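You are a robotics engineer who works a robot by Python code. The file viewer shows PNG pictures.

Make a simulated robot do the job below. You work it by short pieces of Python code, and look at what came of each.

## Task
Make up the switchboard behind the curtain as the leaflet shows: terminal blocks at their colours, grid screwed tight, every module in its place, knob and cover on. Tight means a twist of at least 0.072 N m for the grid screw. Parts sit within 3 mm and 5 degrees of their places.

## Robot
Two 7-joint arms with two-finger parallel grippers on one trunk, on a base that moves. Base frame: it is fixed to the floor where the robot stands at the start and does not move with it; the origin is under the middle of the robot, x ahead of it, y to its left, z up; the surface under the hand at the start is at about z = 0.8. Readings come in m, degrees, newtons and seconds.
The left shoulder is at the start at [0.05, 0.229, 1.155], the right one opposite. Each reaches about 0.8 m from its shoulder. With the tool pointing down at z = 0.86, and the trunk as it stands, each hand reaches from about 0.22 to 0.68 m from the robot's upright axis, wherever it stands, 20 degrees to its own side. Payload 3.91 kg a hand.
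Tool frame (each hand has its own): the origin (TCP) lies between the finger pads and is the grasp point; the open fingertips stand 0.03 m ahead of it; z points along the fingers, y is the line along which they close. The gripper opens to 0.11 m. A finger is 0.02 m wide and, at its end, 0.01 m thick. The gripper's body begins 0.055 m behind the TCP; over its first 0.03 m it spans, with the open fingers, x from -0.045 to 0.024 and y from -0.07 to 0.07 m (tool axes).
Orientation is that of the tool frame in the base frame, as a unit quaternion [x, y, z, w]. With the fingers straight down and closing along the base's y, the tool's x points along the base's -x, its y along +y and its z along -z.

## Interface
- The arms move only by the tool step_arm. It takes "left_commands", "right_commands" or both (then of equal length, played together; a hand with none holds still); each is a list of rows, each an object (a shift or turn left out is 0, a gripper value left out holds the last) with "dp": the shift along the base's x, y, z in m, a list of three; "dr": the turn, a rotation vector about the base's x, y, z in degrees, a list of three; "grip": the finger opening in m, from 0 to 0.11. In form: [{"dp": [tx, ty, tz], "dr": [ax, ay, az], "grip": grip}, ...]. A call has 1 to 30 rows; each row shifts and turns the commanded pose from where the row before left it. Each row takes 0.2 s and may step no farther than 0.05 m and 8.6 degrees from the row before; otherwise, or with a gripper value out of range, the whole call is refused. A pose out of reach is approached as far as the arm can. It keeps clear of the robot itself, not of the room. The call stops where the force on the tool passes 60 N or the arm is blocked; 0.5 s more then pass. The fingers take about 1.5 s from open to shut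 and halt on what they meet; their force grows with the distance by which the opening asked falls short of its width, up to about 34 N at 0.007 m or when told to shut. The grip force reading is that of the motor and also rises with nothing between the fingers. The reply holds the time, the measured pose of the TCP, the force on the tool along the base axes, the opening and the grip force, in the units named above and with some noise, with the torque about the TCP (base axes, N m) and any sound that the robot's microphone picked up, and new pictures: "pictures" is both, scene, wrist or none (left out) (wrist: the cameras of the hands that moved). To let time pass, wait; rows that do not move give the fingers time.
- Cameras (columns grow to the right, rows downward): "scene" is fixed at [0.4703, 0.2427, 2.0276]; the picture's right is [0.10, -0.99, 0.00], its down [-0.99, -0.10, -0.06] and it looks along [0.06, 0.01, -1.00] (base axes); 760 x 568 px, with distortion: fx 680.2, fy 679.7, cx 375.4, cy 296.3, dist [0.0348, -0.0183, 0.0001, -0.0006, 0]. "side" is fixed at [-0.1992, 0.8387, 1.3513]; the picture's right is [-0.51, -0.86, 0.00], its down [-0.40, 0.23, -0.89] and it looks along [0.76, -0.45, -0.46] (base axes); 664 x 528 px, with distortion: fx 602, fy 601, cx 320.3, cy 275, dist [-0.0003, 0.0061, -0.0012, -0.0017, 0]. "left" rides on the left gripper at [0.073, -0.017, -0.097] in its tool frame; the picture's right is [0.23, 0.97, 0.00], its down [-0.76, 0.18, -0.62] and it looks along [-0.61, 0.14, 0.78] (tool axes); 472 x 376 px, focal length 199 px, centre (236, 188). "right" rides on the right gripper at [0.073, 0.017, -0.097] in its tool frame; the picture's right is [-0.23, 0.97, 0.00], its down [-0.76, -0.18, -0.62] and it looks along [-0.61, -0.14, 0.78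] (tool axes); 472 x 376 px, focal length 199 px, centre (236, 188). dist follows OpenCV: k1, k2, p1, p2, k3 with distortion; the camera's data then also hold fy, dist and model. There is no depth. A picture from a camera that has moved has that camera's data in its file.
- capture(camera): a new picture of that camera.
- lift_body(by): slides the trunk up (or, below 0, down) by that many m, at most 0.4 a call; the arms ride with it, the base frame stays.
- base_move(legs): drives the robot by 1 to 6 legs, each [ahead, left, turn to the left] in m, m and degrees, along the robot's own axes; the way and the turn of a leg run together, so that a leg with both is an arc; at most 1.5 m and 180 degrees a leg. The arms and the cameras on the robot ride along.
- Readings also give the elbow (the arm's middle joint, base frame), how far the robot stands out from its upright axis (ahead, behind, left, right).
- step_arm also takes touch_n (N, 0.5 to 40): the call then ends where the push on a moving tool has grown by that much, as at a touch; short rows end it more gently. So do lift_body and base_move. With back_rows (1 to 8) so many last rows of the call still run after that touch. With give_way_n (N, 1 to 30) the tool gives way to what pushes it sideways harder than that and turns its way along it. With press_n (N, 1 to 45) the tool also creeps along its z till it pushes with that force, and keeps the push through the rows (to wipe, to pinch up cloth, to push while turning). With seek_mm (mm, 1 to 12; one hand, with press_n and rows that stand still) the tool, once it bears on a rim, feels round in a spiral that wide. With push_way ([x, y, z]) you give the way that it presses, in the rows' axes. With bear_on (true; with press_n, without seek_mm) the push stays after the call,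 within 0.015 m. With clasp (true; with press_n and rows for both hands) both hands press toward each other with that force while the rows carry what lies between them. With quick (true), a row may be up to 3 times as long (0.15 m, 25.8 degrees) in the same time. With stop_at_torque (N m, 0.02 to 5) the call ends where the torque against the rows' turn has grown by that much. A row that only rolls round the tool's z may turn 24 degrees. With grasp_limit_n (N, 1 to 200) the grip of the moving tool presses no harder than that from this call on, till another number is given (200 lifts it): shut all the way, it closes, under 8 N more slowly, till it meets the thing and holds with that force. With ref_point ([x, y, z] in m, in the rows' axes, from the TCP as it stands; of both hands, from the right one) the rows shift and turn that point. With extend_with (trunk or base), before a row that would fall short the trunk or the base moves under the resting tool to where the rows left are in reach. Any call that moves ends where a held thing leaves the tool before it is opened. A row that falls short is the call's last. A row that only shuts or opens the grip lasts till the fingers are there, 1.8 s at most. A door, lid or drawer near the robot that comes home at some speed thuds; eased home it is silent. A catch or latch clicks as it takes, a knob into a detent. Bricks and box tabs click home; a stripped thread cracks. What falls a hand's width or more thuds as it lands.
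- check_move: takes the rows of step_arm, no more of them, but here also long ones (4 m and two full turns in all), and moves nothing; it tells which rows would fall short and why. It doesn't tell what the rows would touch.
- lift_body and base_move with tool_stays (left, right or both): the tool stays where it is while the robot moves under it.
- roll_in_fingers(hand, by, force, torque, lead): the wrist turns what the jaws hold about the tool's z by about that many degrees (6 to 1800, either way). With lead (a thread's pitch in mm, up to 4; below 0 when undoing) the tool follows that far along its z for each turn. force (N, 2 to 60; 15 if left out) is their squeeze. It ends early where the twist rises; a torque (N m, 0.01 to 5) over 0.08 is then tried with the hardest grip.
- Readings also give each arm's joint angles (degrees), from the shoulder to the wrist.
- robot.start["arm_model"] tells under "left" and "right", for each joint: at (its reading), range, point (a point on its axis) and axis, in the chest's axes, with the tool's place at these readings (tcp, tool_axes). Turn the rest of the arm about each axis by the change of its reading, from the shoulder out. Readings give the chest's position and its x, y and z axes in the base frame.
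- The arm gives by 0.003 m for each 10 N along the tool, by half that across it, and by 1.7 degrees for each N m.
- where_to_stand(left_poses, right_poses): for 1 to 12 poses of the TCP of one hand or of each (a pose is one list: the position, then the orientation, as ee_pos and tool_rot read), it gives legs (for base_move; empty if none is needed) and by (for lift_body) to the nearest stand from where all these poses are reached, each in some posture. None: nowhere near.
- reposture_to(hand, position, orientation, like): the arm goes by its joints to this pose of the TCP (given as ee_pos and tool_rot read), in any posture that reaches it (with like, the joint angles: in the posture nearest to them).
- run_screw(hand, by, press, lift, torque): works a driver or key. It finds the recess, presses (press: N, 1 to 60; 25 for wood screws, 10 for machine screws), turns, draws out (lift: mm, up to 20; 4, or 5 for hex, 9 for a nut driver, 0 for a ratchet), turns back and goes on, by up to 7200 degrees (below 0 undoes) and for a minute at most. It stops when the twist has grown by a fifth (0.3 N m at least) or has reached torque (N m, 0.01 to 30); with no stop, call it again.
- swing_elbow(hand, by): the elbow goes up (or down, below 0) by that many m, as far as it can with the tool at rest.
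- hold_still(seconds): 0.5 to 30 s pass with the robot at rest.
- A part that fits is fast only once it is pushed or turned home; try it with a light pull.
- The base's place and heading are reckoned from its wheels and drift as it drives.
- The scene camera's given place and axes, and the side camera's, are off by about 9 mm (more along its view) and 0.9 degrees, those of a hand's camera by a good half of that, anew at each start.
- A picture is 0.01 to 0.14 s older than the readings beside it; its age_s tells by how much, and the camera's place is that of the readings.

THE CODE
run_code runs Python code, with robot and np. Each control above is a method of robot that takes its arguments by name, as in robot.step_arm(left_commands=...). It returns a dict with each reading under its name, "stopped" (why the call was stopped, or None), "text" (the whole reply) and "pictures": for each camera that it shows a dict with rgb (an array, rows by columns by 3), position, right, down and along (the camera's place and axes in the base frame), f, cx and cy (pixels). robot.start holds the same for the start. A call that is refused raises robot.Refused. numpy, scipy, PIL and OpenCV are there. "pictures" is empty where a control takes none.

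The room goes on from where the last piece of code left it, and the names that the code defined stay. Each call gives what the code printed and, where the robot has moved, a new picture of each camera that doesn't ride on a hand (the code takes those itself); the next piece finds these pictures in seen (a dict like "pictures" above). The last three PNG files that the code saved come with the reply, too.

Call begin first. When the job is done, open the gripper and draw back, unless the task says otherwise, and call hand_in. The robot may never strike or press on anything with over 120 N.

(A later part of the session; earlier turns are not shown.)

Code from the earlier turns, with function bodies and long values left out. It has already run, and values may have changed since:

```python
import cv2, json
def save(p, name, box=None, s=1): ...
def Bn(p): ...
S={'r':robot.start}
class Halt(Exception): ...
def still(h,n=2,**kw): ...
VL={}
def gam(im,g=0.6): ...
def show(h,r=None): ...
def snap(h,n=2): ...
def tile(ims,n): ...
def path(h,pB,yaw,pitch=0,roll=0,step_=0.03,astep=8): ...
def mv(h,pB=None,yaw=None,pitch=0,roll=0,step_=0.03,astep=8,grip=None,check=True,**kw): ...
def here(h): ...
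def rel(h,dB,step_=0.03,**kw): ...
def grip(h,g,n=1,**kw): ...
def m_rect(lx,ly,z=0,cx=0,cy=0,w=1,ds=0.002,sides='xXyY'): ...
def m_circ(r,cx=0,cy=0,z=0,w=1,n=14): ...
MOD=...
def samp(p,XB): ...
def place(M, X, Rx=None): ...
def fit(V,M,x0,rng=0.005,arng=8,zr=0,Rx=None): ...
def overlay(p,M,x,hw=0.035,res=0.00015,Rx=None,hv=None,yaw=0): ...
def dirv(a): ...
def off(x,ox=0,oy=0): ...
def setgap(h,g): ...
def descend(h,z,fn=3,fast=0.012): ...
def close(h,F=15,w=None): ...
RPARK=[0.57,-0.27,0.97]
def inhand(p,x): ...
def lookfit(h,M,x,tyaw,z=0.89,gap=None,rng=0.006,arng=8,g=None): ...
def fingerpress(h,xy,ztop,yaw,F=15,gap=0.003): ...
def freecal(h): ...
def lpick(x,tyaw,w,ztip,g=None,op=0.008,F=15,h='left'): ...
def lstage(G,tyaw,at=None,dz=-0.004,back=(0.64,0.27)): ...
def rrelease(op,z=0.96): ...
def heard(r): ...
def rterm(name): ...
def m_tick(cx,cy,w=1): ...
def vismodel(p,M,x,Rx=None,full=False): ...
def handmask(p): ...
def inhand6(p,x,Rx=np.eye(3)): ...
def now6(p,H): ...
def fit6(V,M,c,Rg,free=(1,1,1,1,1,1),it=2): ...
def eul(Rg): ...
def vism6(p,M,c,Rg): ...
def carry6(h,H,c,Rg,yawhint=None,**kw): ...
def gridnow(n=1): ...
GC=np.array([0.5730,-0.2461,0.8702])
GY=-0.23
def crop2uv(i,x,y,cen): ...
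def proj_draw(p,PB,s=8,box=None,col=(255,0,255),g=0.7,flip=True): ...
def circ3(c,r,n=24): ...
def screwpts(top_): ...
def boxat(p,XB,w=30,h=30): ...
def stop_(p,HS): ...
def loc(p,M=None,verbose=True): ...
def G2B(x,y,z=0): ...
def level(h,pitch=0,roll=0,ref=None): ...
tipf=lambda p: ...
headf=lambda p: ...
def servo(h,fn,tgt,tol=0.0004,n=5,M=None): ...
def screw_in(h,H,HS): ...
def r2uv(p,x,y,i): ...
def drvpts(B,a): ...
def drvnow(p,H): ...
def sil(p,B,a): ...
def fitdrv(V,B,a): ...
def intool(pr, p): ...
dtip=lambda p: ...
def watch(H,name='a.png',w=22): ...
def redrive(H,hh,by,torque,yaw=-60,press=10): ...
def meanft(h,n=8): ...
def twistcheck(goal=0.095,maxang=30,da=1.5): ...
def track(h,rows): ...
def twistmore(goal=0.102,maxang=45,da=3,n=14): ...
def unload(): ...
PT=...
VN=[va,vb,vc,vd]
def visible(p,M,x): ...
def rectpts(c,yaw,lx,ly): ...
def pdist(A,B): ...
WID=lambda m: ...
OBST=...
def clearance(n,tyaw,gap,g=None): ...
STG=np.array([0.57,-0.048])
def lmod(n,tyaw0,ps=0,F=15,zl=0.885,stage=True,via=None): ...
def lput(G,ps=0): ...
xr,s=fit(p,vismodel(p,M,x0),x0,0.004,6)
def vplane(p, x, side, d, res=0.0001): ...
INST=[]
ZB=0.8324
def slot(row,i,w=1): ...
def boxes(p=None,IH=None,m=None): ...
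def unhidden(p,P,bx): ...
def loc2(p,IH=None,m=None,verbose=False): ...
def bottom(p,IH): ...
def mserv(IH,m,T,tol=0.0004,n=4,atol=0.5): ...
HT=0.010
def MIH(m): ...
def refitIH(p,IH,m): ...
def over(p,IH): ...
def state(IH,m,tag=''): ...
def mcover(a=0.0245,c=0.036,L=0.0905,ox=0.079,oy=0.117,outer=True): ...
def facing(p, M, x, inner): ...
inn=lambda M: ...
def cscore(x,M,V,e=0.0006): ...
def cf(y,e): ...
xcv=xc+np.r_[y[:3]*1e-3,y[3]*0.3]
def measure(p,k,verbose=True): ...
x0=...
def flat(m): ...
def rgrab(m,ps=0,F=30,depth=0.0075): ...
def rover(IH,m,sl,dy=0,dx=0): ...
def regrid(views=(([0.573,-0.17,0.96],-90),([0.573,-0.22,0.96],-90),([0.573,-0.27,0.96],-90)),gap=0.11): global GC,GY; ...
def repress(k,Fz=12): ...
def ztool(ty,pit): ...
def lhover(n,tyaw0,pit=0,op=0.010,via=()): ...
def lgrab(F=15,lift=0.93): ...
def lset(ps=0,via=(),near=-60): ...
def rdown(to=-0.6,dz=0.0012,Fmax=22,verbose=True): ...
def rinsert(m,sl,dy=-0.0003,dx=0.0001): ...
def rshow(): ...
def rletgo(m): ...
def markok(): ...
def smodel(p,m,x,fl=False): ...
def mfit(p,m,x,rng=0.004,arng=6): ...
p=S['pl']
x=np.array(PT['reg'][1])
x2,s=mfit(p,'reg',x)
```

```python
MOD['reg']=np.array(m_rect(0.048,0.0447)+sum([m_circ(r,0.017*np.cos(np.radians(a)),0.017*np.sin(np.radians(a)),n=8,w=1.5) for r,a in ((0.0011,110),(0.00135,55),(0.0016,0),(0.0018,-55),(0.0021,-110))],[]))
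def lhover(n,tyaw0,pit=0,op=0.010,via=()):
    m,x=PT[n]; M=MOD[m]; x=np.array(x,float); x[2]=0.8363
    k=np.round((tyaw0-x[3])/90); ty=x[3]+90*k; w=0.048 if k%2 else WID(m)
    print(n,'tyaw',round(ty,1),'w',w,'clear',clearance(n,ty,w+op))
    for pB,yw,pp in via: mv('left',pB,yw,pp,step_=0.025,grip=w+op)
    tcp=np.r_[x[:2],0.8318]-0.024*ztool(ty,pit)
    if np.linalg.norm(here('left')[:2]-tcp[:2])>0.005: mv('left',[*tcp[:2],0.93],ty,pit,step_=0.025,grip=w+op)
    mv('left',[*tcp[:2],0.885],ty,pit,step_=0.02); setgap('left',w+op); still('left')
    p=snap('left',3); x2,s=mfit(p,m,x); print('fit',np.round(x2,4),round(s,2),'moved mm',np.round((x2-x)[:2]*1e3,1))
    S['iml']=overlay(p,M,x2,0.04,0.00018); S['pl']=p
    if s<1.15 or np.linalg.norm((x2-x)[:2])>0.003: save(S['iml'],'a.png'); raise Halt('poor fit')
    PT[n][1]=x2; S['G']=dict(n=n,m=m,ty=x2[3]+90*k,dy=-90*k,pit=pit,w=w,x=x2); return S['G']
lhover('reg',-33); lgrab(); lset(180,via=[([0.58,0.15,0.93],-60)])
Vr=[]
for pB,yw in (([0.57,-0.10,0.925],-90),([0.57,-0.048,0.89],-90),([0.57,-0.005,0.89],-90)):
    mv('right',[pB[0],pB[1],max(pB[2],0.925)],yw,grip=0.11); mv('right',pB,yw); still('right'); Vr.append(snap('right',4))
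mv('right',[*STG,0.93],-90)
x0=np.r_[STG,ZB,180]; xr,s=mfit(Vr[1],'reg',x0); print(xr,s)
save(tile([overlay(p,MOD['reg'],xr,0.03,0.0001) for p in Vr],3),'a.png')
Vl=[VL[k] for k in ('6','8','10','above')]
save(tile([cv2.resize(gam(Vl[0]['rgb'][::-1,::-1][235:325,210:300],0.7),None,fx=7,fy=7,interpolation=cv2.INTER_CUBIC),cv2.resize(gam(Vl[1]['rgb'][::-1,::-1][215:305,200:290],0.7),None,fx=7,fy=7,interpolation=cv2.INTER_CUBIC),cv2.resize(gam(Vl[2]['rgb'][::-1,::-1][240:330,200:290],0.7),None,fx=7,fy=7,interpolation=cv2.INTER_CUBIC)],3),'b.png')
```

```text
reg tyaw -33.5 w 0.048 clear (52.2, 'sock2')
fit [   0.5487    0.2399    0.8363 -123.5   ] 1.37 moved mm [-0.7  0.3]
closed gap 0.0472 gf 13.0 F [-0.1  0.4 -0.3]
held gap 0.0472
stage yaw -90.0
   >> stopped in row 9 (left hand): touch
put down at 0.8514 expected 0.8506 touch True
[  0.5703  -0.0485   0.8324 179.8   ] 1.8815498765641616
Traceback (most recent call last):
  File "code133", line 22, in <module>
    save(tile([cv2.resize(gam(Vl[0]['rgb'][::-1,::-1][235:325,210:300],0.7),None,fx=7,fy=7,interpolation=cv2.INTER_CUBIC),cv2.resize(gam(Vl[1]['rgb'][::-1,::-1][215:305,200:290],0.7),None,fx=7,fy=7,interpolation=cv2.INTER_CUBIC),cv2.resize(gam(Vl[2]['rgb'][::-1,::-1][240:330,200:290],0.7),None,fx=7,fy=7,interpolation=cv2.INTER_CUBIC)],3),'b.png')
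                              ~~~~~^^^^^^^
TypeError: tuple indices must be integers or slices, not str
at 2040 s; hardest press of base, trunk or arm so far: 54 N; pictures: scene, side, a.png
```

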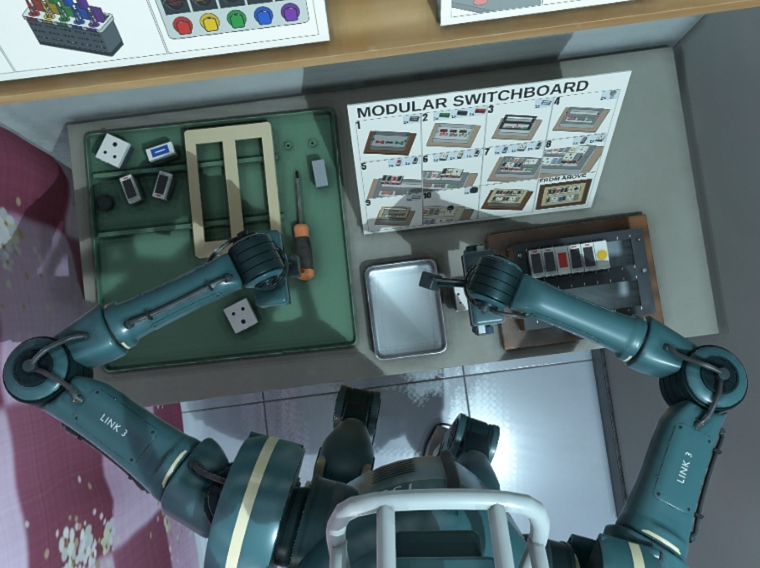

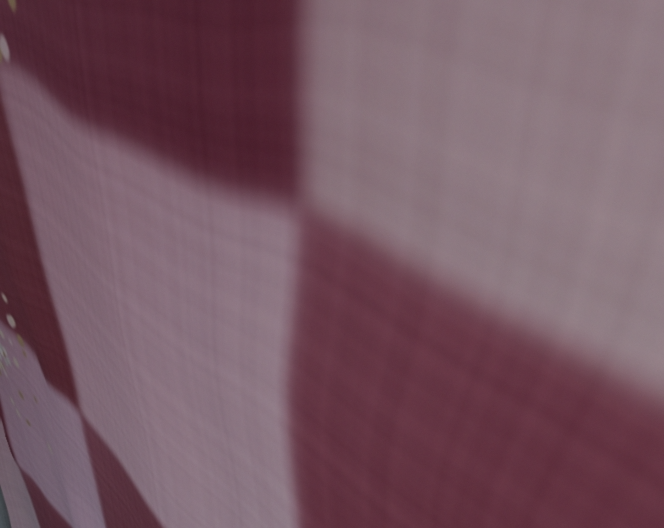

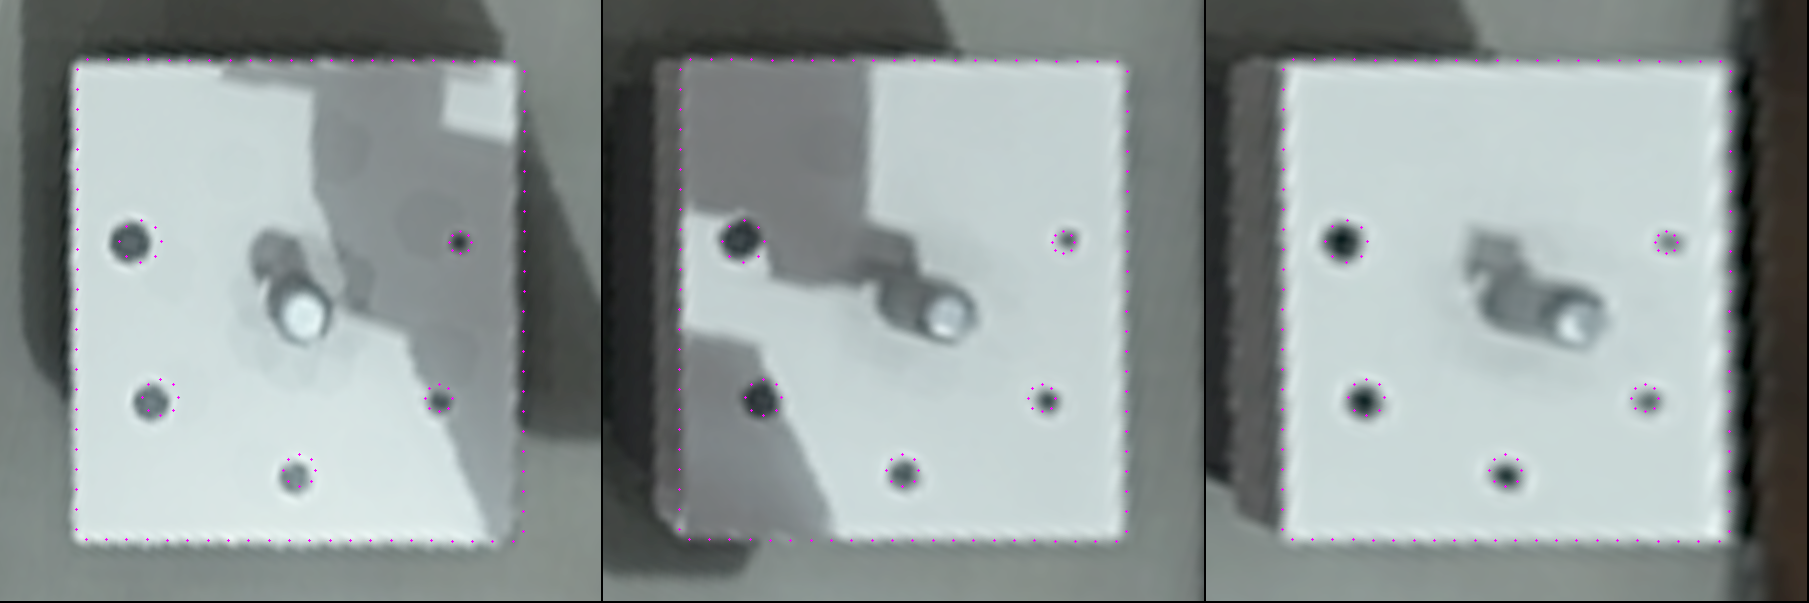

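```python
Vl=[VL[k][0] for k in ('6','8','10','7')]
cr=lambda p,x,y: cv2.resize(gam(p['rgb'][:230,40:430][::-1,::-1][y-30:y+30,x-35:x+35],0.7),None,fx=12,fy=12,interpolation=cv2.INTER_CUBIC)
save(tile([cr(Vl[0],212,142),cr(Vl[1],205,122),cr(Vl[2],200,142),cr(Vl[3],72,172)],2),'b.png')
```

```text
at 2040 s; hardest press of base, trunk or arm so far: 54 N; pictures: b.png
```

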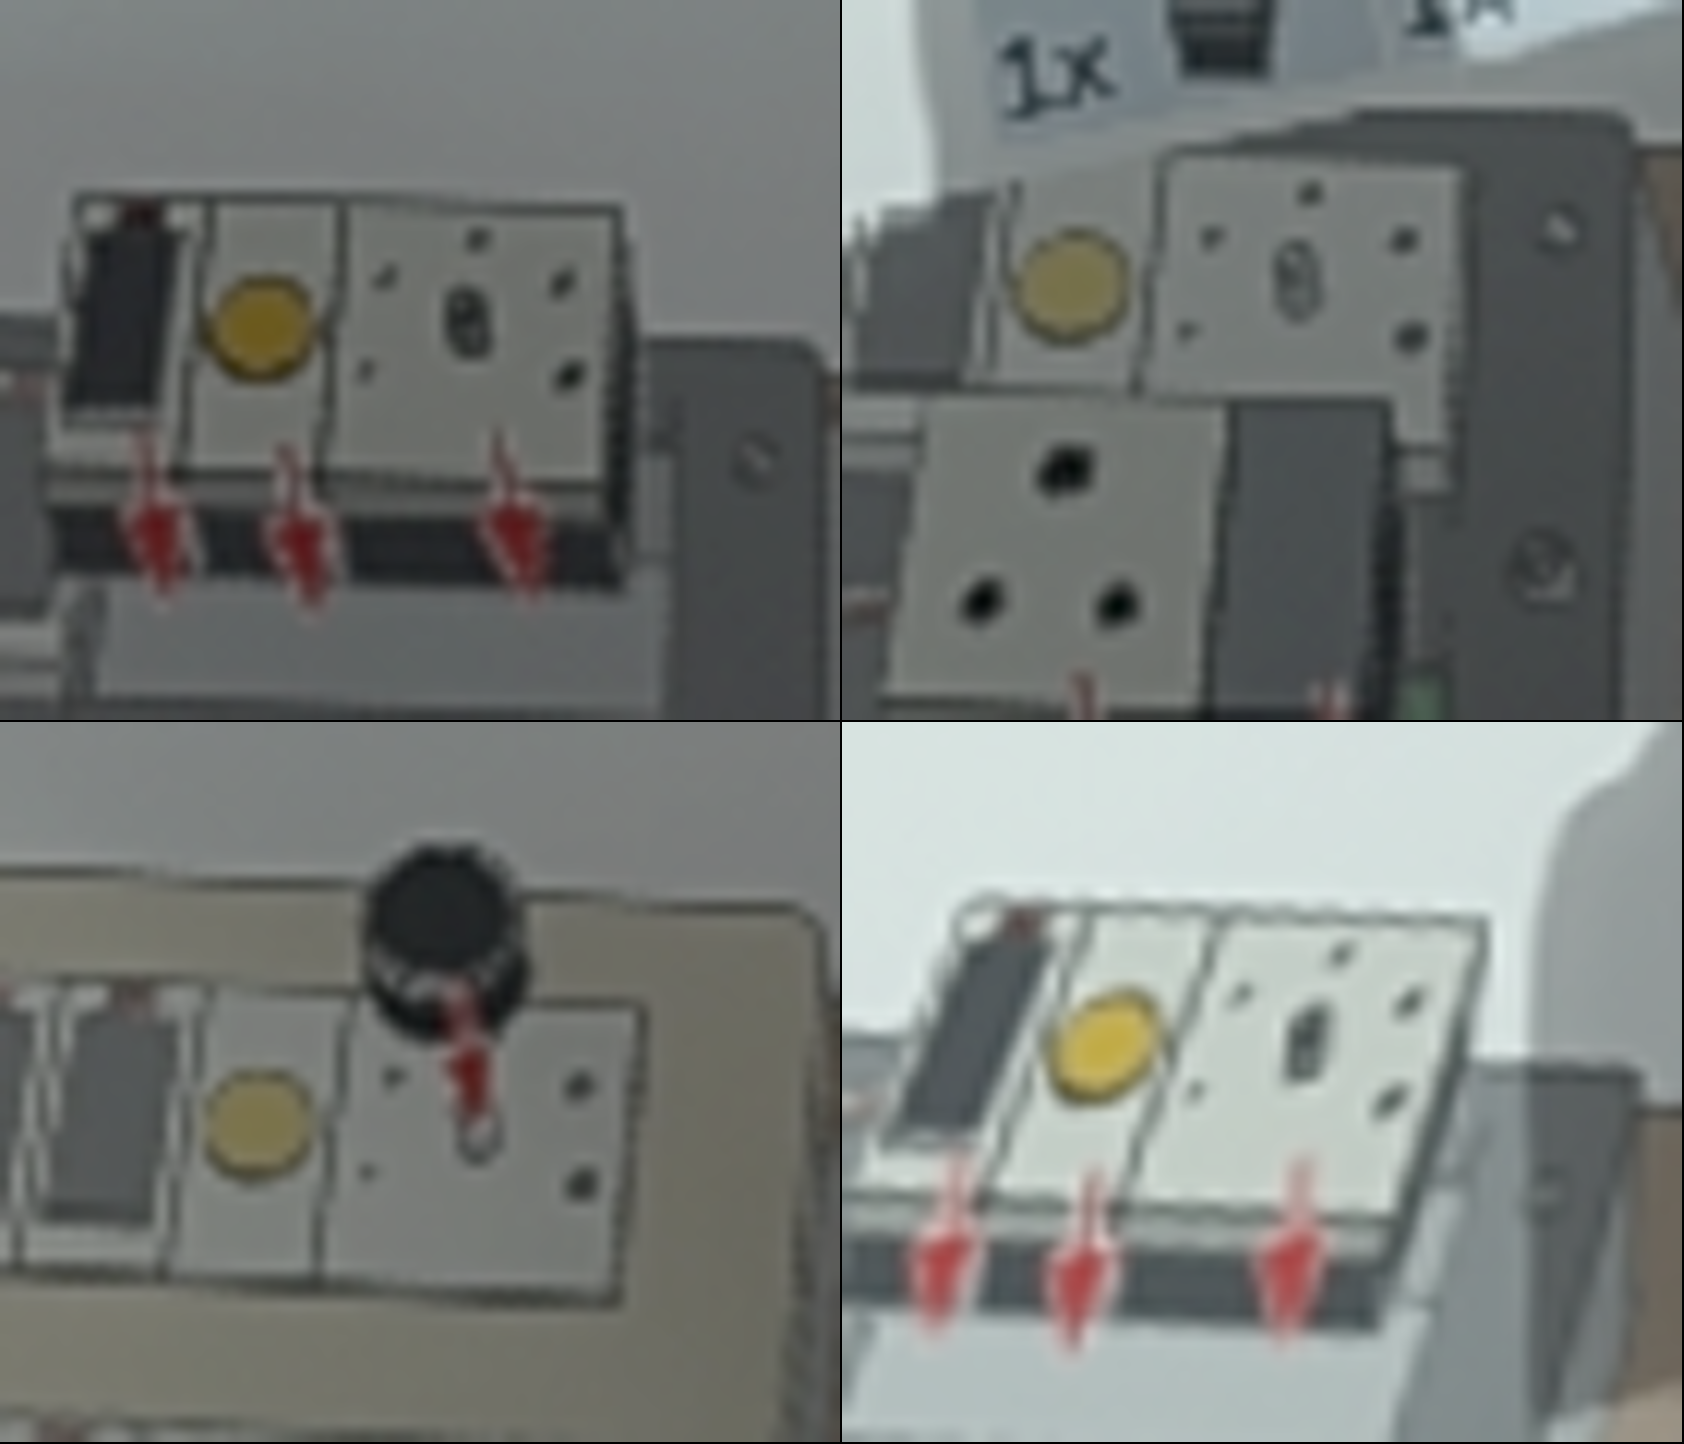

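```python
def rgrab(m,ps=0,F=30,depth=0.007):
    ty=ps-90; ty=ty+360*np.round((-140-ty)/360)
    mv('right',[*STG,0.94],ty,grip=0.058,step_=0.025); mv('right',[*STG,0.885],ty,step_=0.02); setgap('right',0.058); still('right')
    p=snap('right',3); x0=np.r_[STG,ZB,ps]; xr,s=mfit(p,m,x0); print('staged',np.round(xr,4),round(s,2)); S['imr']=overlay(p,MOD[m],xr,0.04,0.00018)
    if s<1.15: save(S['imr'],'a.png'); raise Halt('poor fit')
    if m=='switch':
        d=[samp(p,np.r_[off(xr,sg*0.0198),xr[2]][None])[0] for sg in (1,-1)]; rd=[a[0]-(a[1]+a[2])/2 for a in d]
        if rd[0]<rd[1]+0.5: save(S['imr'],'a.png'); raise Halt('mark')
    if m in('socket','reg'):
        s2=mfit(p,m,xr+[0,0,0,180],0.001,2)[1]; print(' reversed score',round(s2,2))
        if s2>s-0.05: save(S['imr'],'a.png'); raise Halt('direction')
    ty+=xr[3]-ps; g=xr[:2]+(0.0006 if WID(m)<0.03 else 0)*dirv(ty); mv('right',[*g,0.874],ty,step_=0.01)
    descend('right',ZB-depth+0.03); close('right',F,0.048)
    p=snap('right',3); a=inhand(p,xr)[0]; a[1]=0; IH=refitIH(p,(a,90.1),m)
    rel('right',[0,0,0.02],0.005); rel('right',[0,0,0.96-here('right')[2]],0.02)
    if abs(ty+90)>30: mv('right',[*STG,0.96],-90)
    S['IH']=IH; S['m']=m; S['ps']=ps; return IH
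rgrab('reg',180); rinsert('reg',slot(1,7,2),-0.0003); show('right'); mv('right',RPARK,-90)
```

```text
staged [  0.5698  -0.0484   0.8324 180.    ] 1.87
 reversed score 1.31
closed gap 0.047 gf 30.1 F [-0.1 -0.2 -0.2]
 in hand [ 0.59  0.   21.66] s 1.97
 in hand [ 0.64  0.   21.66] s 1.4
 servo err mm [ 0.05 -0.4 ] deg -0.06 top over seat 36.5 tilt [-0.18  0.26]
lowered err mm [-0.07 -0.11] over seat 19.8 F [-0.  -0.3 -0.8] heard []
   >> heard: snap
18.3:-0N(-0.0,-0.2) 17.0:-0N(-0.2,-0.2) 16.0:-0N(-0.0,0.1) 15.0:0N(-0.0,0.1) 13.4:-0N(-0.1,-0.0) 12.2:-0N(-0.3,-1.0) 11.2:-0N(-0.2,0.1) 9.5:-1N(0.4,0.1) 8.3:-0N(0.3,0.1) 7.4:1N(0.3,0.2) 6.3:0N(0.4,0.1) 4.6:-0N(0.4,0.2) 3.4:-1N(-0.5,-0.6) 2.2:-0N(-0.5,-0.6) 1.0:-0N(0.6,-0.7) 0.6:1N(0.4,-0.6) ['snap']
home F [-1.1  0.2  4.6] over 0.8
  loc mm [-0.28  0.5   0.  ] n 106 s 2.26
6 reg off mm [ 0.2 -0.3] deg 0.2 s 1.99 n 132
right B [ 0.6067 -0.3151  0.9445] ypr [-90.1  -0.6   0.5] gap 0.0751 gf 0.1 F [-0.2 -0.1 -0.5] T [-0.02 -0.01  0.03] elb [ 0.31 -0.38  1.17] q [79, 41, -87, 80, -97, 84, -73] ch 1.215
at 2093 s; hardest press of base, trunk or arm so far: 54 N; pictures: scene, side, a.png
```

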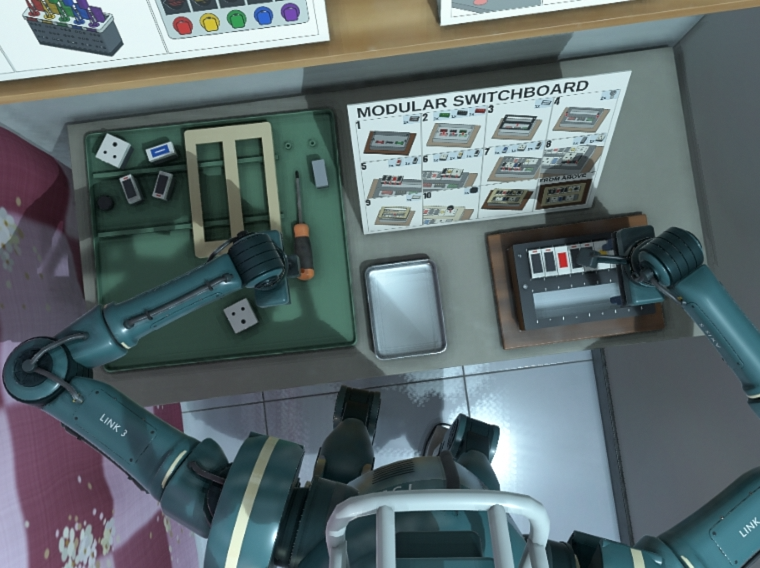

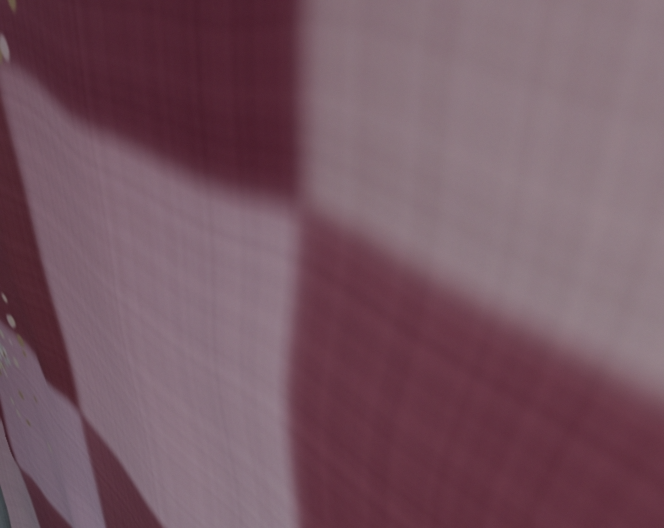

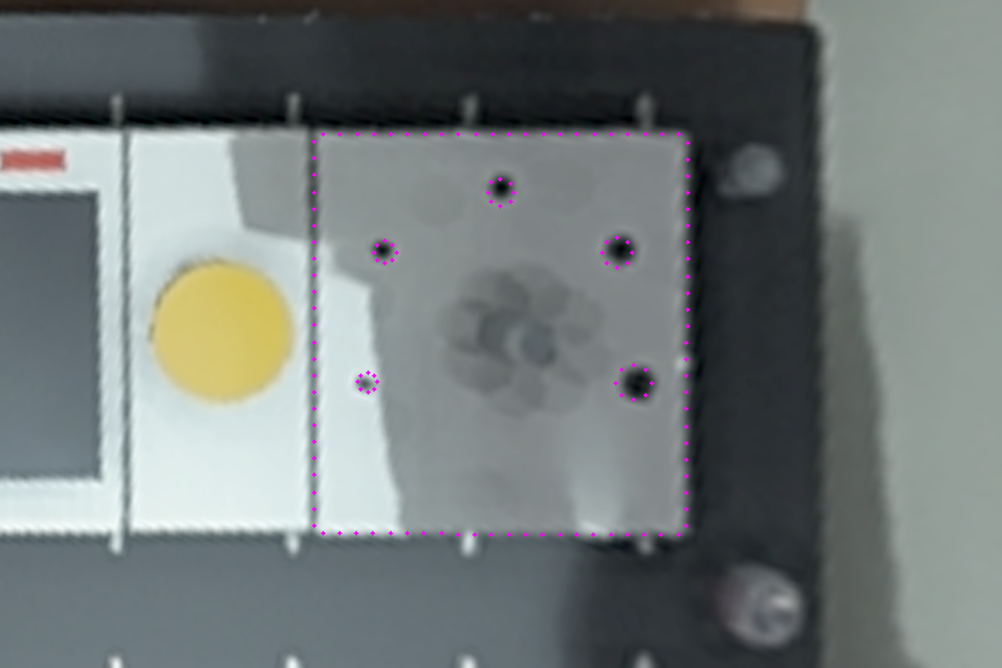

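```python
hs=repress(6,13)
def heights(V,ks):
    for k in ks:
        m,r,y=INST[k]; x0=np.r_[G2B(0.036*r,y,HT),GY]; M=flat(m); Vv=[p for p in V if len(vismodel(p,M,x0))>0.95*len(M)]
        if len(Vv)<2: print(k,m,'too few views'); continue
        x,s=fit(Vv,M,x0,0.001,2,0.0015); print(k,m,len(Vv),'off mm',np.round((x-x0)[:3]*1e3,1),'deg',round(x[3]-GY,1),round(s,2))
V=[]
for pB in ([0.59,-0.23,0.945],[0.59,-0.27,0.945],[0.59,-0.32,0.945],[0.59,-0.35,0.96]):
    mv('right',pB,-90,grip=0.11); setgap('right',0.11); still('right'); V.append(loc2(snap('right',3)))
heights(V,range(7)); mv('right',RPARK,-90)
```

```text
closed gap 0.0471 gf 26.4 F [-1.9  0.3  0.3]
repress F [-1.   0.6 13.7] z 0.9057 []
  loc mm [0.22 0.33 0.05] n 110 s 2.27
6 reg off mm [ 0.1 -0.3] deg 0.2 s 2.03 n 132
0 switch too few views
1 switch too few views
2 red 2 off mm [0.4 0.5 0.2] deg 0.0 2.08
3 switch 2 off mm [0.4 0.7 0.3] deg 0.0 2.01
4 switch 3 off mm [ 0.3 -0.5  0.6] deg 0.3 2.01
5 yellow 3 off mm [ 0.5 -0.4  0.8] deg 0.2 1.73
6 reg 3 off mm [ 0.2 -0.2  0.5] deg 0.2 2.04
at 2116 s; hardest press of base, trunk or arm so far: 54 N; pictures: scene, side
```

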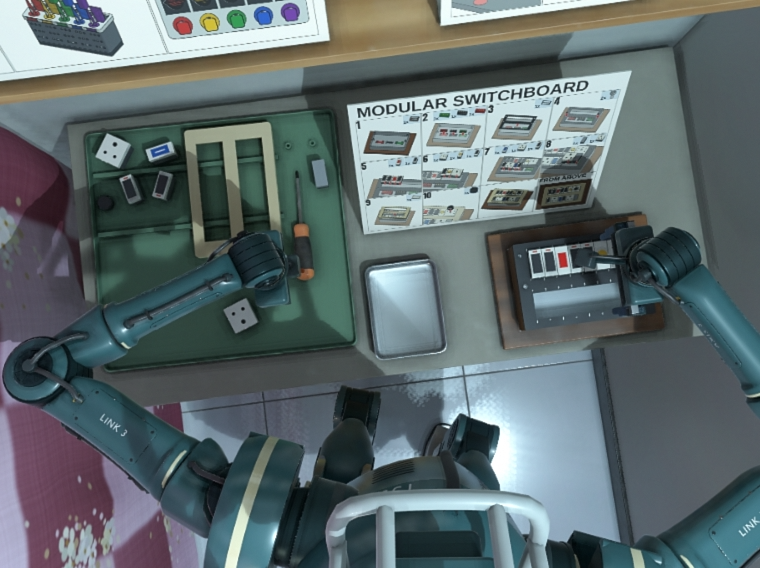

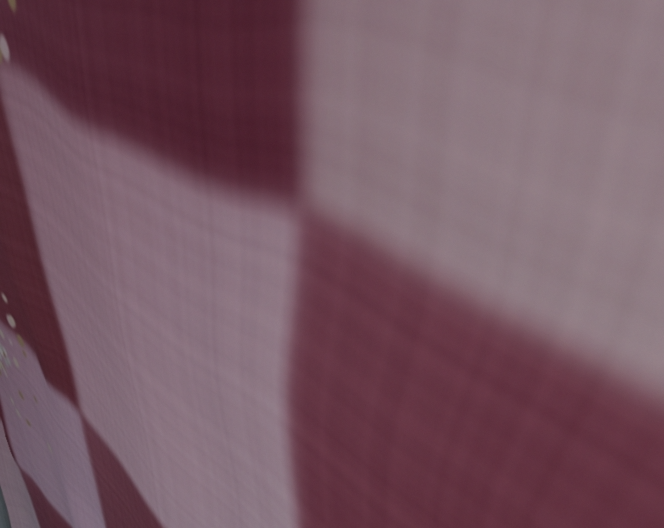

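```python
OBST['cover']=rectpts(xcv,xcv[3],0.159,0.2345)
lhover('swB',67,via=[([0.74,0.38,0.95],0,0)]); markok(); lgrab(); lset(0,via=[([0.72,0.36,0.935],10),([0.62,0.20,0.935],-50)])
rgrab('switch',0); rinsert('switch',slot(-1,1),-0.0001); mv('right',RPARK,-90)
```

```text
swB tyaw 67.0 w 0.048 clear (10.8, 'blue')
fit [  0.8438   0.4704   0.8363 157.1   ] 1.86 moved mm [0.5 0.1]
red [ 1.59 -0.75]
closed gap 0.047 gf 12.9 F [0.1 0.  0.2]
held gap 0.047
stage yaw -90.0
   >> stopped in row 7 (left hand): touch
put down at 0.8517 expected 0.8519 touch True
staged [ 0.5714 -0.0491  0.8324 -0.2   ] 1.66
closed gap 0.0469 gf 30.2 F [-0.1 -0.3 -0.2]
 in hand [ 1.79  0.   22.43] s 1.27
 in hand [ 1.64  0.   22.43] s 1.39
 servo err mm [ 0.04 -0.32] deg -0.23 top over seat 35.5 tilt [-0.03  0.07]
lowered err mm [ 0.11 -0.26] over seat 20.8 F [-0.2 -0.3 -0.1] heard []
   >> heard: snap
19.6:-0N(0.2,-0.3) 18.6:0N(0.3,0.7) 16.4:-0N(0.3,-0.2) 15.7:1N(0.3,-0.1) 15.2:2N(-0.3,-0.1) 14.7:3N(-0.4,-0.1) 14.1:4N(-0.2,-0.1) 12.0:3N(-0.1,-0.0) 11.2:3N(-0.3,-0.1) 9.8:2N(-0.2,0.1) 8.6:3N(-0.2,-0.3) 8.5:4N(-0.0,-0.3) 7.9:6N(-0.1,-0.2) 7.2:7N(-0.2,-0.1) 7.1:8N(-0.1,-0.2) 6.5:9N(-0.1,-0.1) 5.9:11N(-0.2,-0.2) 3.5:9N(-0.3,-0.1) 2.0:9N(-0.1,-0.0) 0.7:9N(0.1,-0.1) ['snap']
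home F [-1.  -0.5 12.1] over 0.3
  loc mm [0.47 0.59 0.31] n 82 s 1.87
7 switch off mm [0.4 0.2] deg 0.0 s 1.8 n 88
at 2194 s; hardest press of base, trunk or arm so far: 54 N; pictures: scene, side, a.png
```

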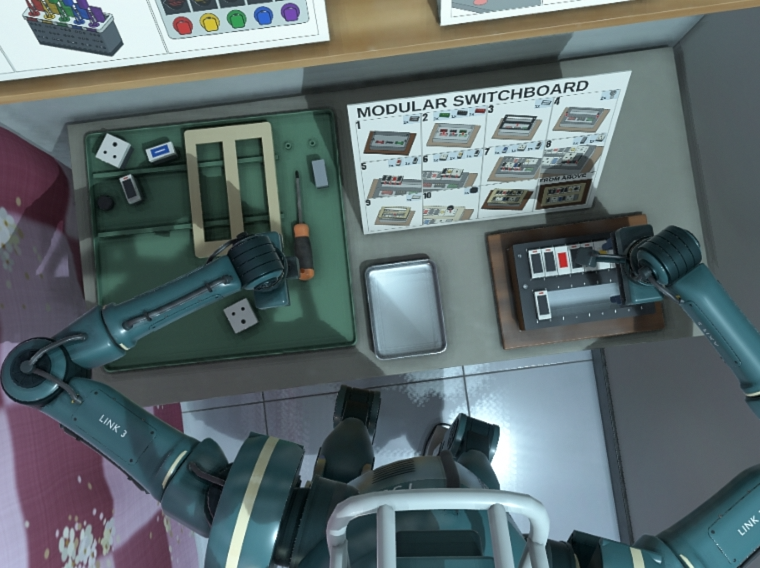

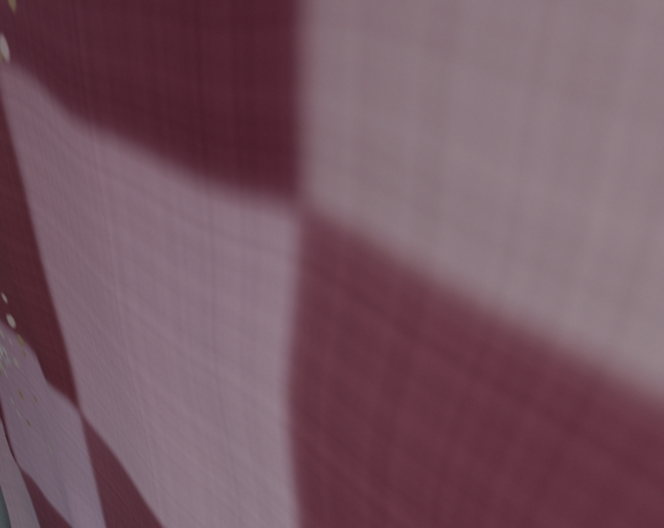

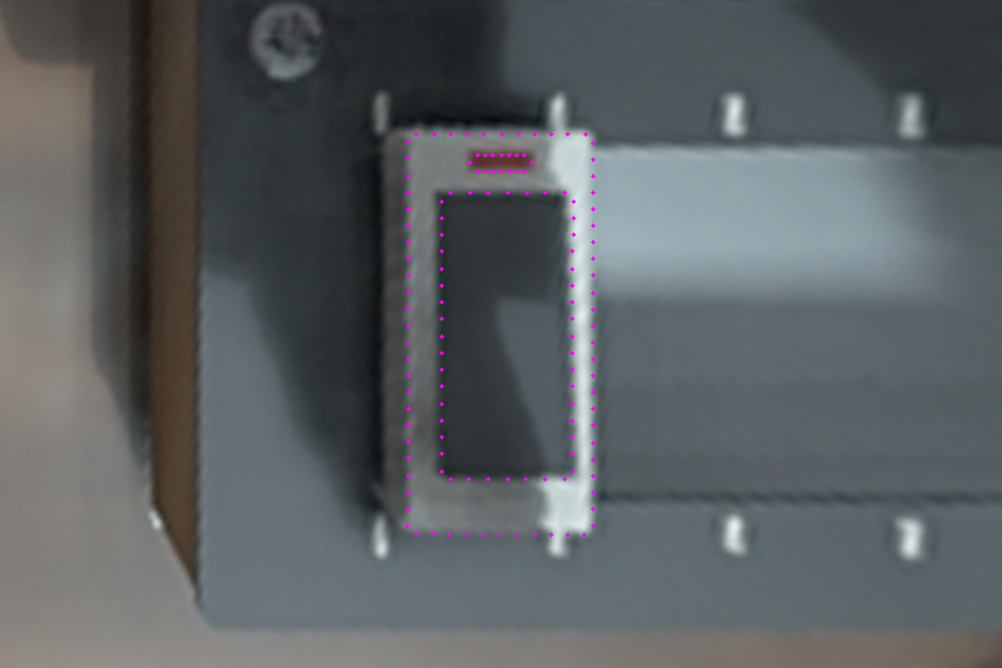

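```python
lhover('sock2',-70); lgrab(); lset(180,via=[([0.60,0.20,0.935],-80)])
rgrab('socket',180); rinsert('socket',slot(-1,2,2),-0.0002); mv('right',RPARK,-90)
```

```text
sock2 tyaw -69.7 w 0.048 clear (99, None)
fit [  0.5899   0.358    0.8363 200.1   ] 1.7 moved mm [1.1 0.1]
closed gap 0.0474 gf 12.9 F [ 0.  -0.2 -0. ]
held gap 0.0474
stage yaw -90.0
   >> stopped in row 7 (left hand): touch
put down at 0.851 expected 0.8512 touch True
staged [  0.5702  -0.0478   0.8324 180.    ] 2.12
 reversed score 1.08
closed gap 0.047 gf 30.5 F [-0.3 -0.1 -0.2]
 in hand [-0.73  0.   21.17] s 2.01
 in hand [-0.83  0.   21.17] s 1.81
 servo err mm [-0.18  0.8 ] deg -0.04 top over seat 35.8 tilt [ 0.36 -0.09]
 servo err mm [-0.27  1.04] deg -0.01 top over seat 35.9 tilt [ 0.37 -0.09]
 servo err mm [-0.43 -0.04] deg -0.1 top over seat 35.5 tilt [ 0.4  -0.14]
lowered err mm [-0.15 -0.34] over seat 20.8 F [-0.1 -0.4 -0.2] heard []
   >> heard: snap
19.5:-0N(-0.1,-0.3) 18.4:-0N(-0.1,-0.4) 16.7:-0N(-0.1,-0.4) 15.6:-0N(-0.1,-0.5) 14.3:-0N(-0.0,0.6) 13.0:-0N(-0.0,0.5) 11.8:-1N(-0.2,-0.5) 10.6:-0N(0.8,-0.6) 9.4:-0N(0.0,0.5) 8.3:-0N(0.0,0.4) 7.1:-0N(0.0,0.5) 5.9:-0N(-0.2,-1.1) 4.9:-0N(-0.1,-0.0) 3.7:-0N(-0.1,-0.1) 1.9:-0N(-0.2,-0.0) 0.9:-1N(-0.1,-0.1) 1.0:3N(0.3,-0.6) ['snap']
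home F [-2.1 -0.8  8.4] over 1.0
  loc mm [-0.32  0.32  0.61] n 114 s 1.81
8 socket off mm [ 0.2 -0.2] deg -0.2 s 2.15 n 134
at 2275 s; hardest press of base, trunk or arm so far: 54 N; pictures: scene, side, a.png
```

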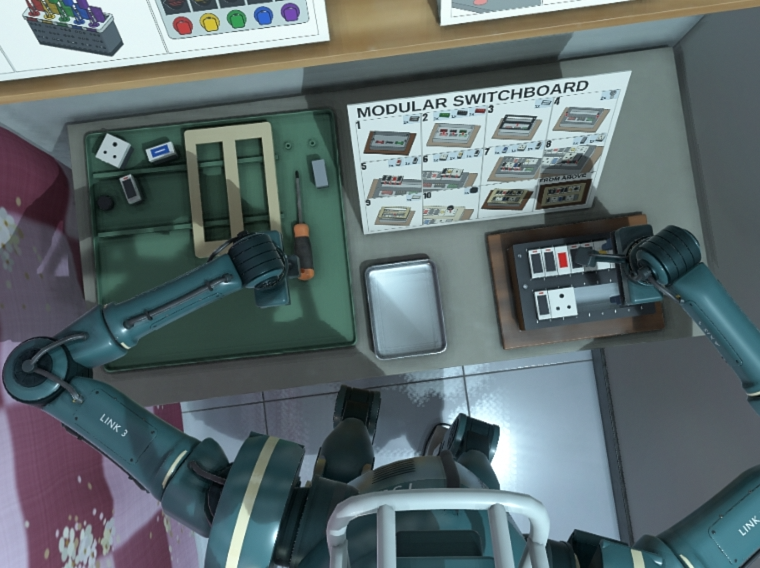

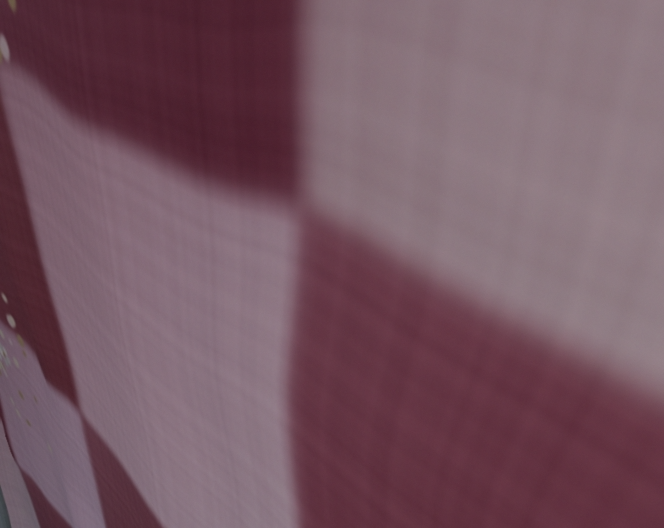

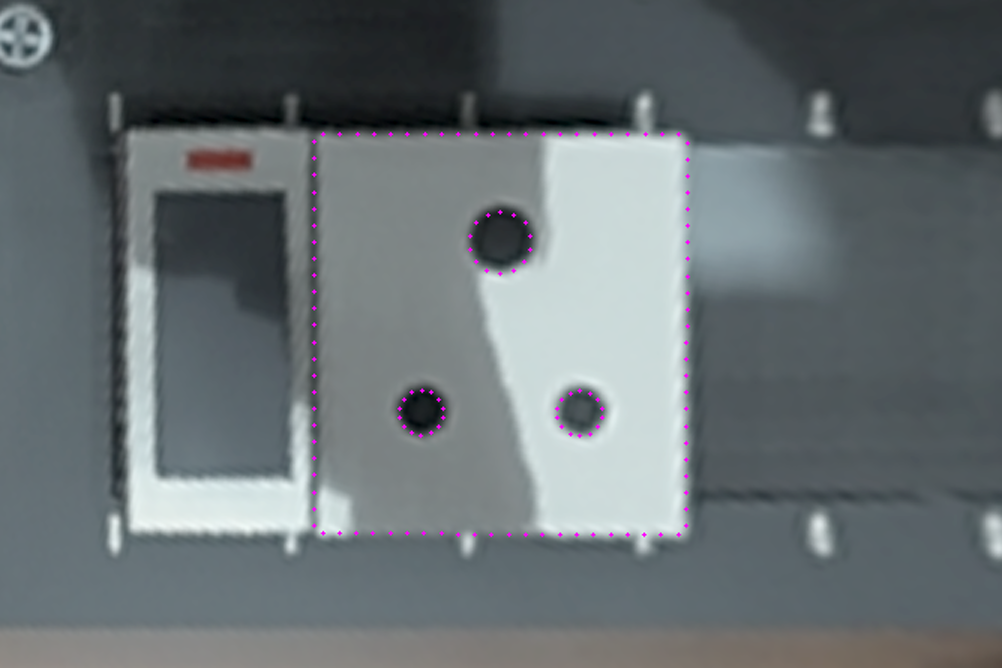

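```python
def presspull(k,Fz=15,pull=2.0):
    m,r_,y=INST[k]; T=G2B(0.036*r_,y); S['T']=T
    mv('right',[T[0]+0.0002,T[1],0.945],GY-90.1,grip=0.056); setgap('right',0.056); descend('right',0.9045); still('right')
    close('right',30,0.048); hs=[]; F=Bn(S['r']['right_mean force']); zc=lambda: (Bn(loc2(snap('right',2))['tcp'])[2]-GC[2])*1e3
    def mvz(dz):
        nonlocal F,hs
        r=rel('right',[np.clip(F[0]/4000,-0.0006,0.0006),np.clip(F[1]/4000,-0.0006,0.0006),dz],0.0008); hs+=heard(r); r=still('right',4); hs+=heard(r); F=Bn(r['right_mean force'])
    mvz(0); z0=zc(); log=['%.1fN@%.1f'%(F[2],z0)]
    def press():
        for i in range(12):
            mvz(-0.002)
            if F[2]>Fz: break
        log.append('%.1fN@%.1f'%(F[2],zc()))
    press()
    for i in range(25):
        mvz(0.0015 if F[2]>4 else 0.0004)
        if F[2]<4:
            z=zc(); log.append('%.1fN@%.1f'%(F[2],z))
            if F[2]<-pull or z>z0+1.2: break
    press(); print(' '.join(log),hs)
    rel('right',[0,0,(F[2]-4)/1800],0.001); grip('right',0.055,1); rel('right',[0,0,0.02],0.005); rel('right',[0,0,0.025],0.015); freecal('right')
    p=loc2(snap('right',3),verbose=True); measure(p,k); return hs
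presspull(8); mv('right',RPARK,-90)
```

```text
closed gap 0.0469 gf 29.4 F [-2.2  0.1 -0. ]
0.6N@35.6 17.8N@35.5 3.2N@35.5 3.3N@35.5 3.7N@35.5 1.9N@35.6 2.8N@35.6 2.7N@35.6 0.1N@35.5 0.1N@35.5 0.0N@35.5 0.3N@35.5 -2.8N@35.6 18.8N@35.5 []
  loc mm [-0.26  0.48  0.04] n 91 s 1.89
8 socket off mm [ 0.2 -0.3] deg 0.0 s 2.2 n 134
at 2323 s; hardest press of base, trunk or arm so far: 54 N; pictures: scene, side
```

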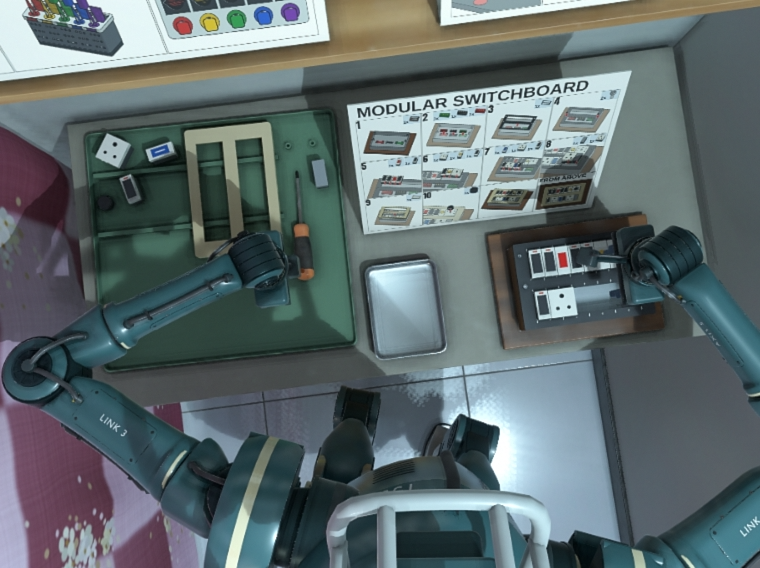

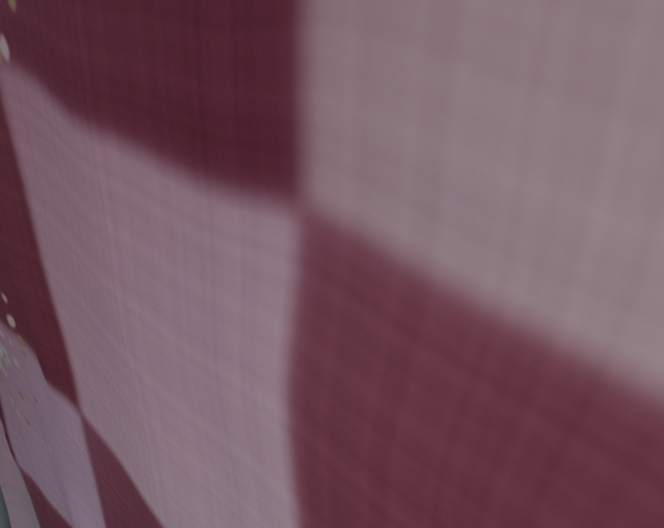

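```python
OBST['knob']=rectpts(np.array([0.832,0.583]),0,0.026,0.026)
for n,tys in (('blue',(10.8,)),('swA',(13.5,-76.5)),('sock1',(-32.5,57.5,-122.5)),('grey',(2,-88))):
    m,x=PT[n]
    for ty in tys:
        k=round((ty-x[3])/90); w=0.048 if k%2 else WID(m)
        for pit in (0,15,25):
            tcp=np.r_[x[:2],0.8318]-0.024*ztool(ty,pit); c=robot.check_move(left_commands=path('left',tcp,ty,pit,0,0.05,15)[:30])['text']
            print(n,ty,'w',w,'pit',pit,clearance(n,ty,w+0.008),c[:130])
            if 'every' in c: break
```

```text
blue 10.8 w 0.048 pit 0 (4.4, 'cover') left hand would fall short: row 7 (row 7: the arm is stretched; short by 0.005 m and 1.0 degrees; the last pose is in reach with t
blue 10.8 w 0.048 pit 15 (4.4, 'cover') every row is in reach
swA 13.5 w 0.0222 pit 0 (15.3, 'knob') every row is in reach
swA -76.5 w 0.048 pit 0 (7.4, 'sock1') every row is in reach
sock1 -32.5 w 0.0447 pit 0 (21.2, 'swA') left hand would fall short: row 8, 9 (row 8: the arm is stretched; short by 0.004 m and 1.0 degrees; no clear posture reaches the 
sock1 -32.5 w 0.0447 pit 15 (21.2, 'swA') left hand would fall short: row 9 (row 9: the arm is stretched; short by 0.025 m and 3.0 degrees; the last pose is in reach with t
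sock1 -32.5 w 0.0447 pit 25 (21.2, 'swA') left hand would fall short: row 9 (row 9: the arm is stretched; short by 0.009 m and 1.0 degrees; the last pose is in reach with t
sock1 57.5 w 0.048 pit 0 (24.9, 'swA') left hand would fall short: row 9, 10 (row 9: the arm is stretched; short by 0.009 m and 3.0 degrees; no clear posture reaches the
sock1 57.5 w 0.048 pit 15 (24.9, 'swA') left hand would fall short: row 10 (row 10: the arm is stretched; short by 0.004 m and 1.0 degrees; the last pose is in reach with
sock1 57.5 w 0.048 pit 25 (24.9, 'swA') every row is in reach
sock1 -122.5 w 0.048 pit 0 (24.9, 'swA') left hand would fall short: row 8, 9 (row 8: the arm is stretched; short by 0.005 m and 0.0 degrees; no clear posture reaches the 
sock1 -122.5 w 0.048 pit 15 (24.9, 'swA') left hand would fall short: row 8, 9 (row 8: the arm is stretched; short by 0.041 m and 3.0 degrees; no clear posture reaches the 
sock1 -122.5 w 0.048 pit 25 (24.9, 'swA') left hand would fall short: row 7, 8, 9 (row 7: the arm is stretched; short by 0.015 m and 1.0 degrees; no clear posture reaches t
grey 2 w 0.0222 pit 0 (54.7, 'cover') every row is in reach
grey -88 w 0.048 pit 0 (49.8, 'drv') every row is in reach
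at 2323 s; hardest press of base, trunk or arm so far: 54 N; pictures: scene, side
```

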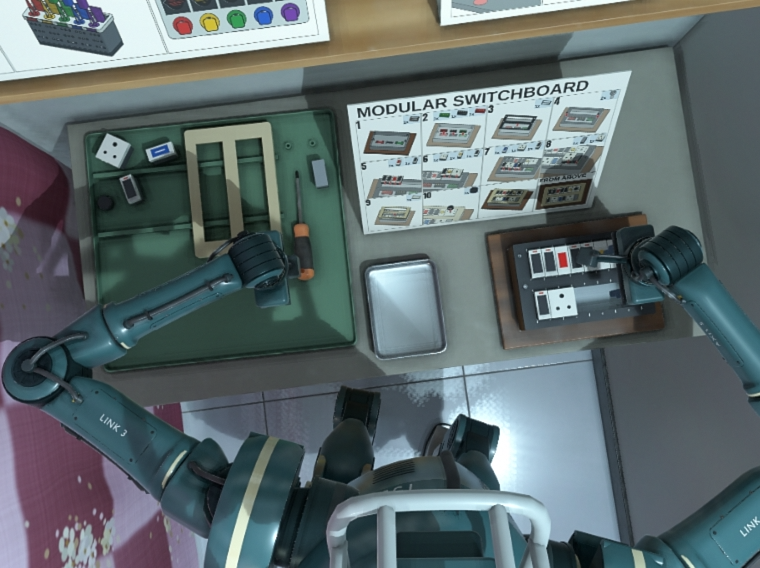

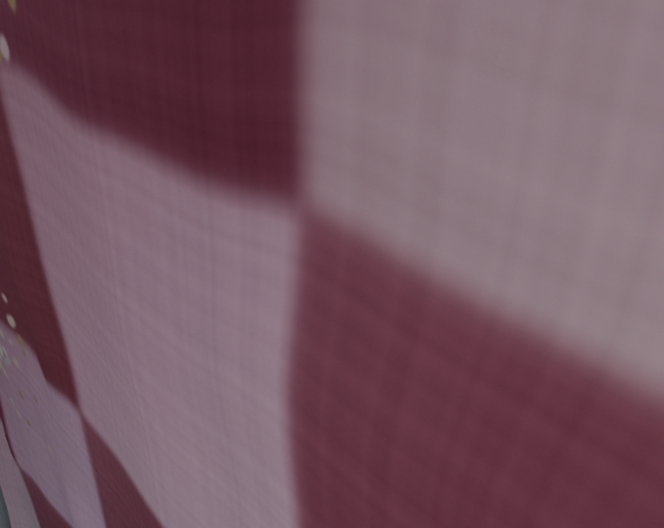

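```python
lhover('blue',11,15,0.008,via=[([0.76,0.38,0.95],0,10)]); lgrab(); lset(0,via=[([0.74,0.37,0.935],-15),([0.62,0.20,0.935],-65)])
rgrab('blue',0); rinsert('blue',slot(-1,4),-0.0004); mv('right',RPARK,-90); save(tile([S['iml'],S['imr']],2),'b.png')
```

```text
blue tyaw 10.8 w 0.048 clear (4.4, 'cover')
fit [  0.9054   0.4666   0.8363 101.3   ] 1.67 moved mm [0.3 0.6]
closed gap 0.0471 gf 13.0 F [ 0.1 -0.   0. ]
held gap 0.0471
stage yaw -90.0
   >> stopped in row 9 (left hand): touch
put down at 0.8506 expected 0.8512 touch True
staged [ 0.5712 -0.0486  0.8324  0.    ] 1.62
closed gap 0.0468 gf 30.6 F [0.2 0.3 0.5]
 in hand [ 0.16  0.   22.47] s 1.32
 in hand [-0.09  0.   22.47] s 1.59
 servo err mm [ 0.18 -0.42] deg -0.06 top over seat 35.9 tilt [-0.    0.03]
 servo err mm [ 0.11 -0.37] deg -0.1 top over seat 36.7 tilt [ 0.02 -0.  ]
lowered err mm [-0.39 -0.43] over seat 19.0 F [-0.   0.1 -0.2] heard []
   >> heard: snap
17.8:0N(-0.3,-0.4) 16.7:0N(-0.3,-0.4) 16.0:0N(-0.2,-0.2) 15.0:1N(0.4,-0.2) 14.4:2N(0.3,0.0) 13.6:3N(0.3,-0.1) 11.9:3N(0.2,-0.2) 11.1:2N(0.1,-0.1) 9.8:3N(-0.1,-0.2) 9.0:3N(-0.2,-0.2) 7.8:4N(-0.3,-0.3) 7.3:5N(-0.1,-0.2) 7.0:6N(-0.2,-0.2) 6.4:8N(-0.1,-0.2) 6.0:8N(-0.0,-0.3) 5.8:10N(-0.1,-0.2) 5.1:12N(-0.1,-0.2) 2.3:9N(-0.1,-0.2) 1.8:8N(-0.0,-0.2) -0.1:9N(0.1,-0.2) ['snap']
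home F [ 0.1  1.1 12.1] over -0.3
  loc mm [0.1  0.3  1.05] n 111 s 1.93
9 blue off mm [ 0.5 -0.3] deg -0.1 s 1.75 n 118
at 2404 s; hardest press of base, trunk or arm so far: 54 N; pictures: scene, side, a.png, b.png
```

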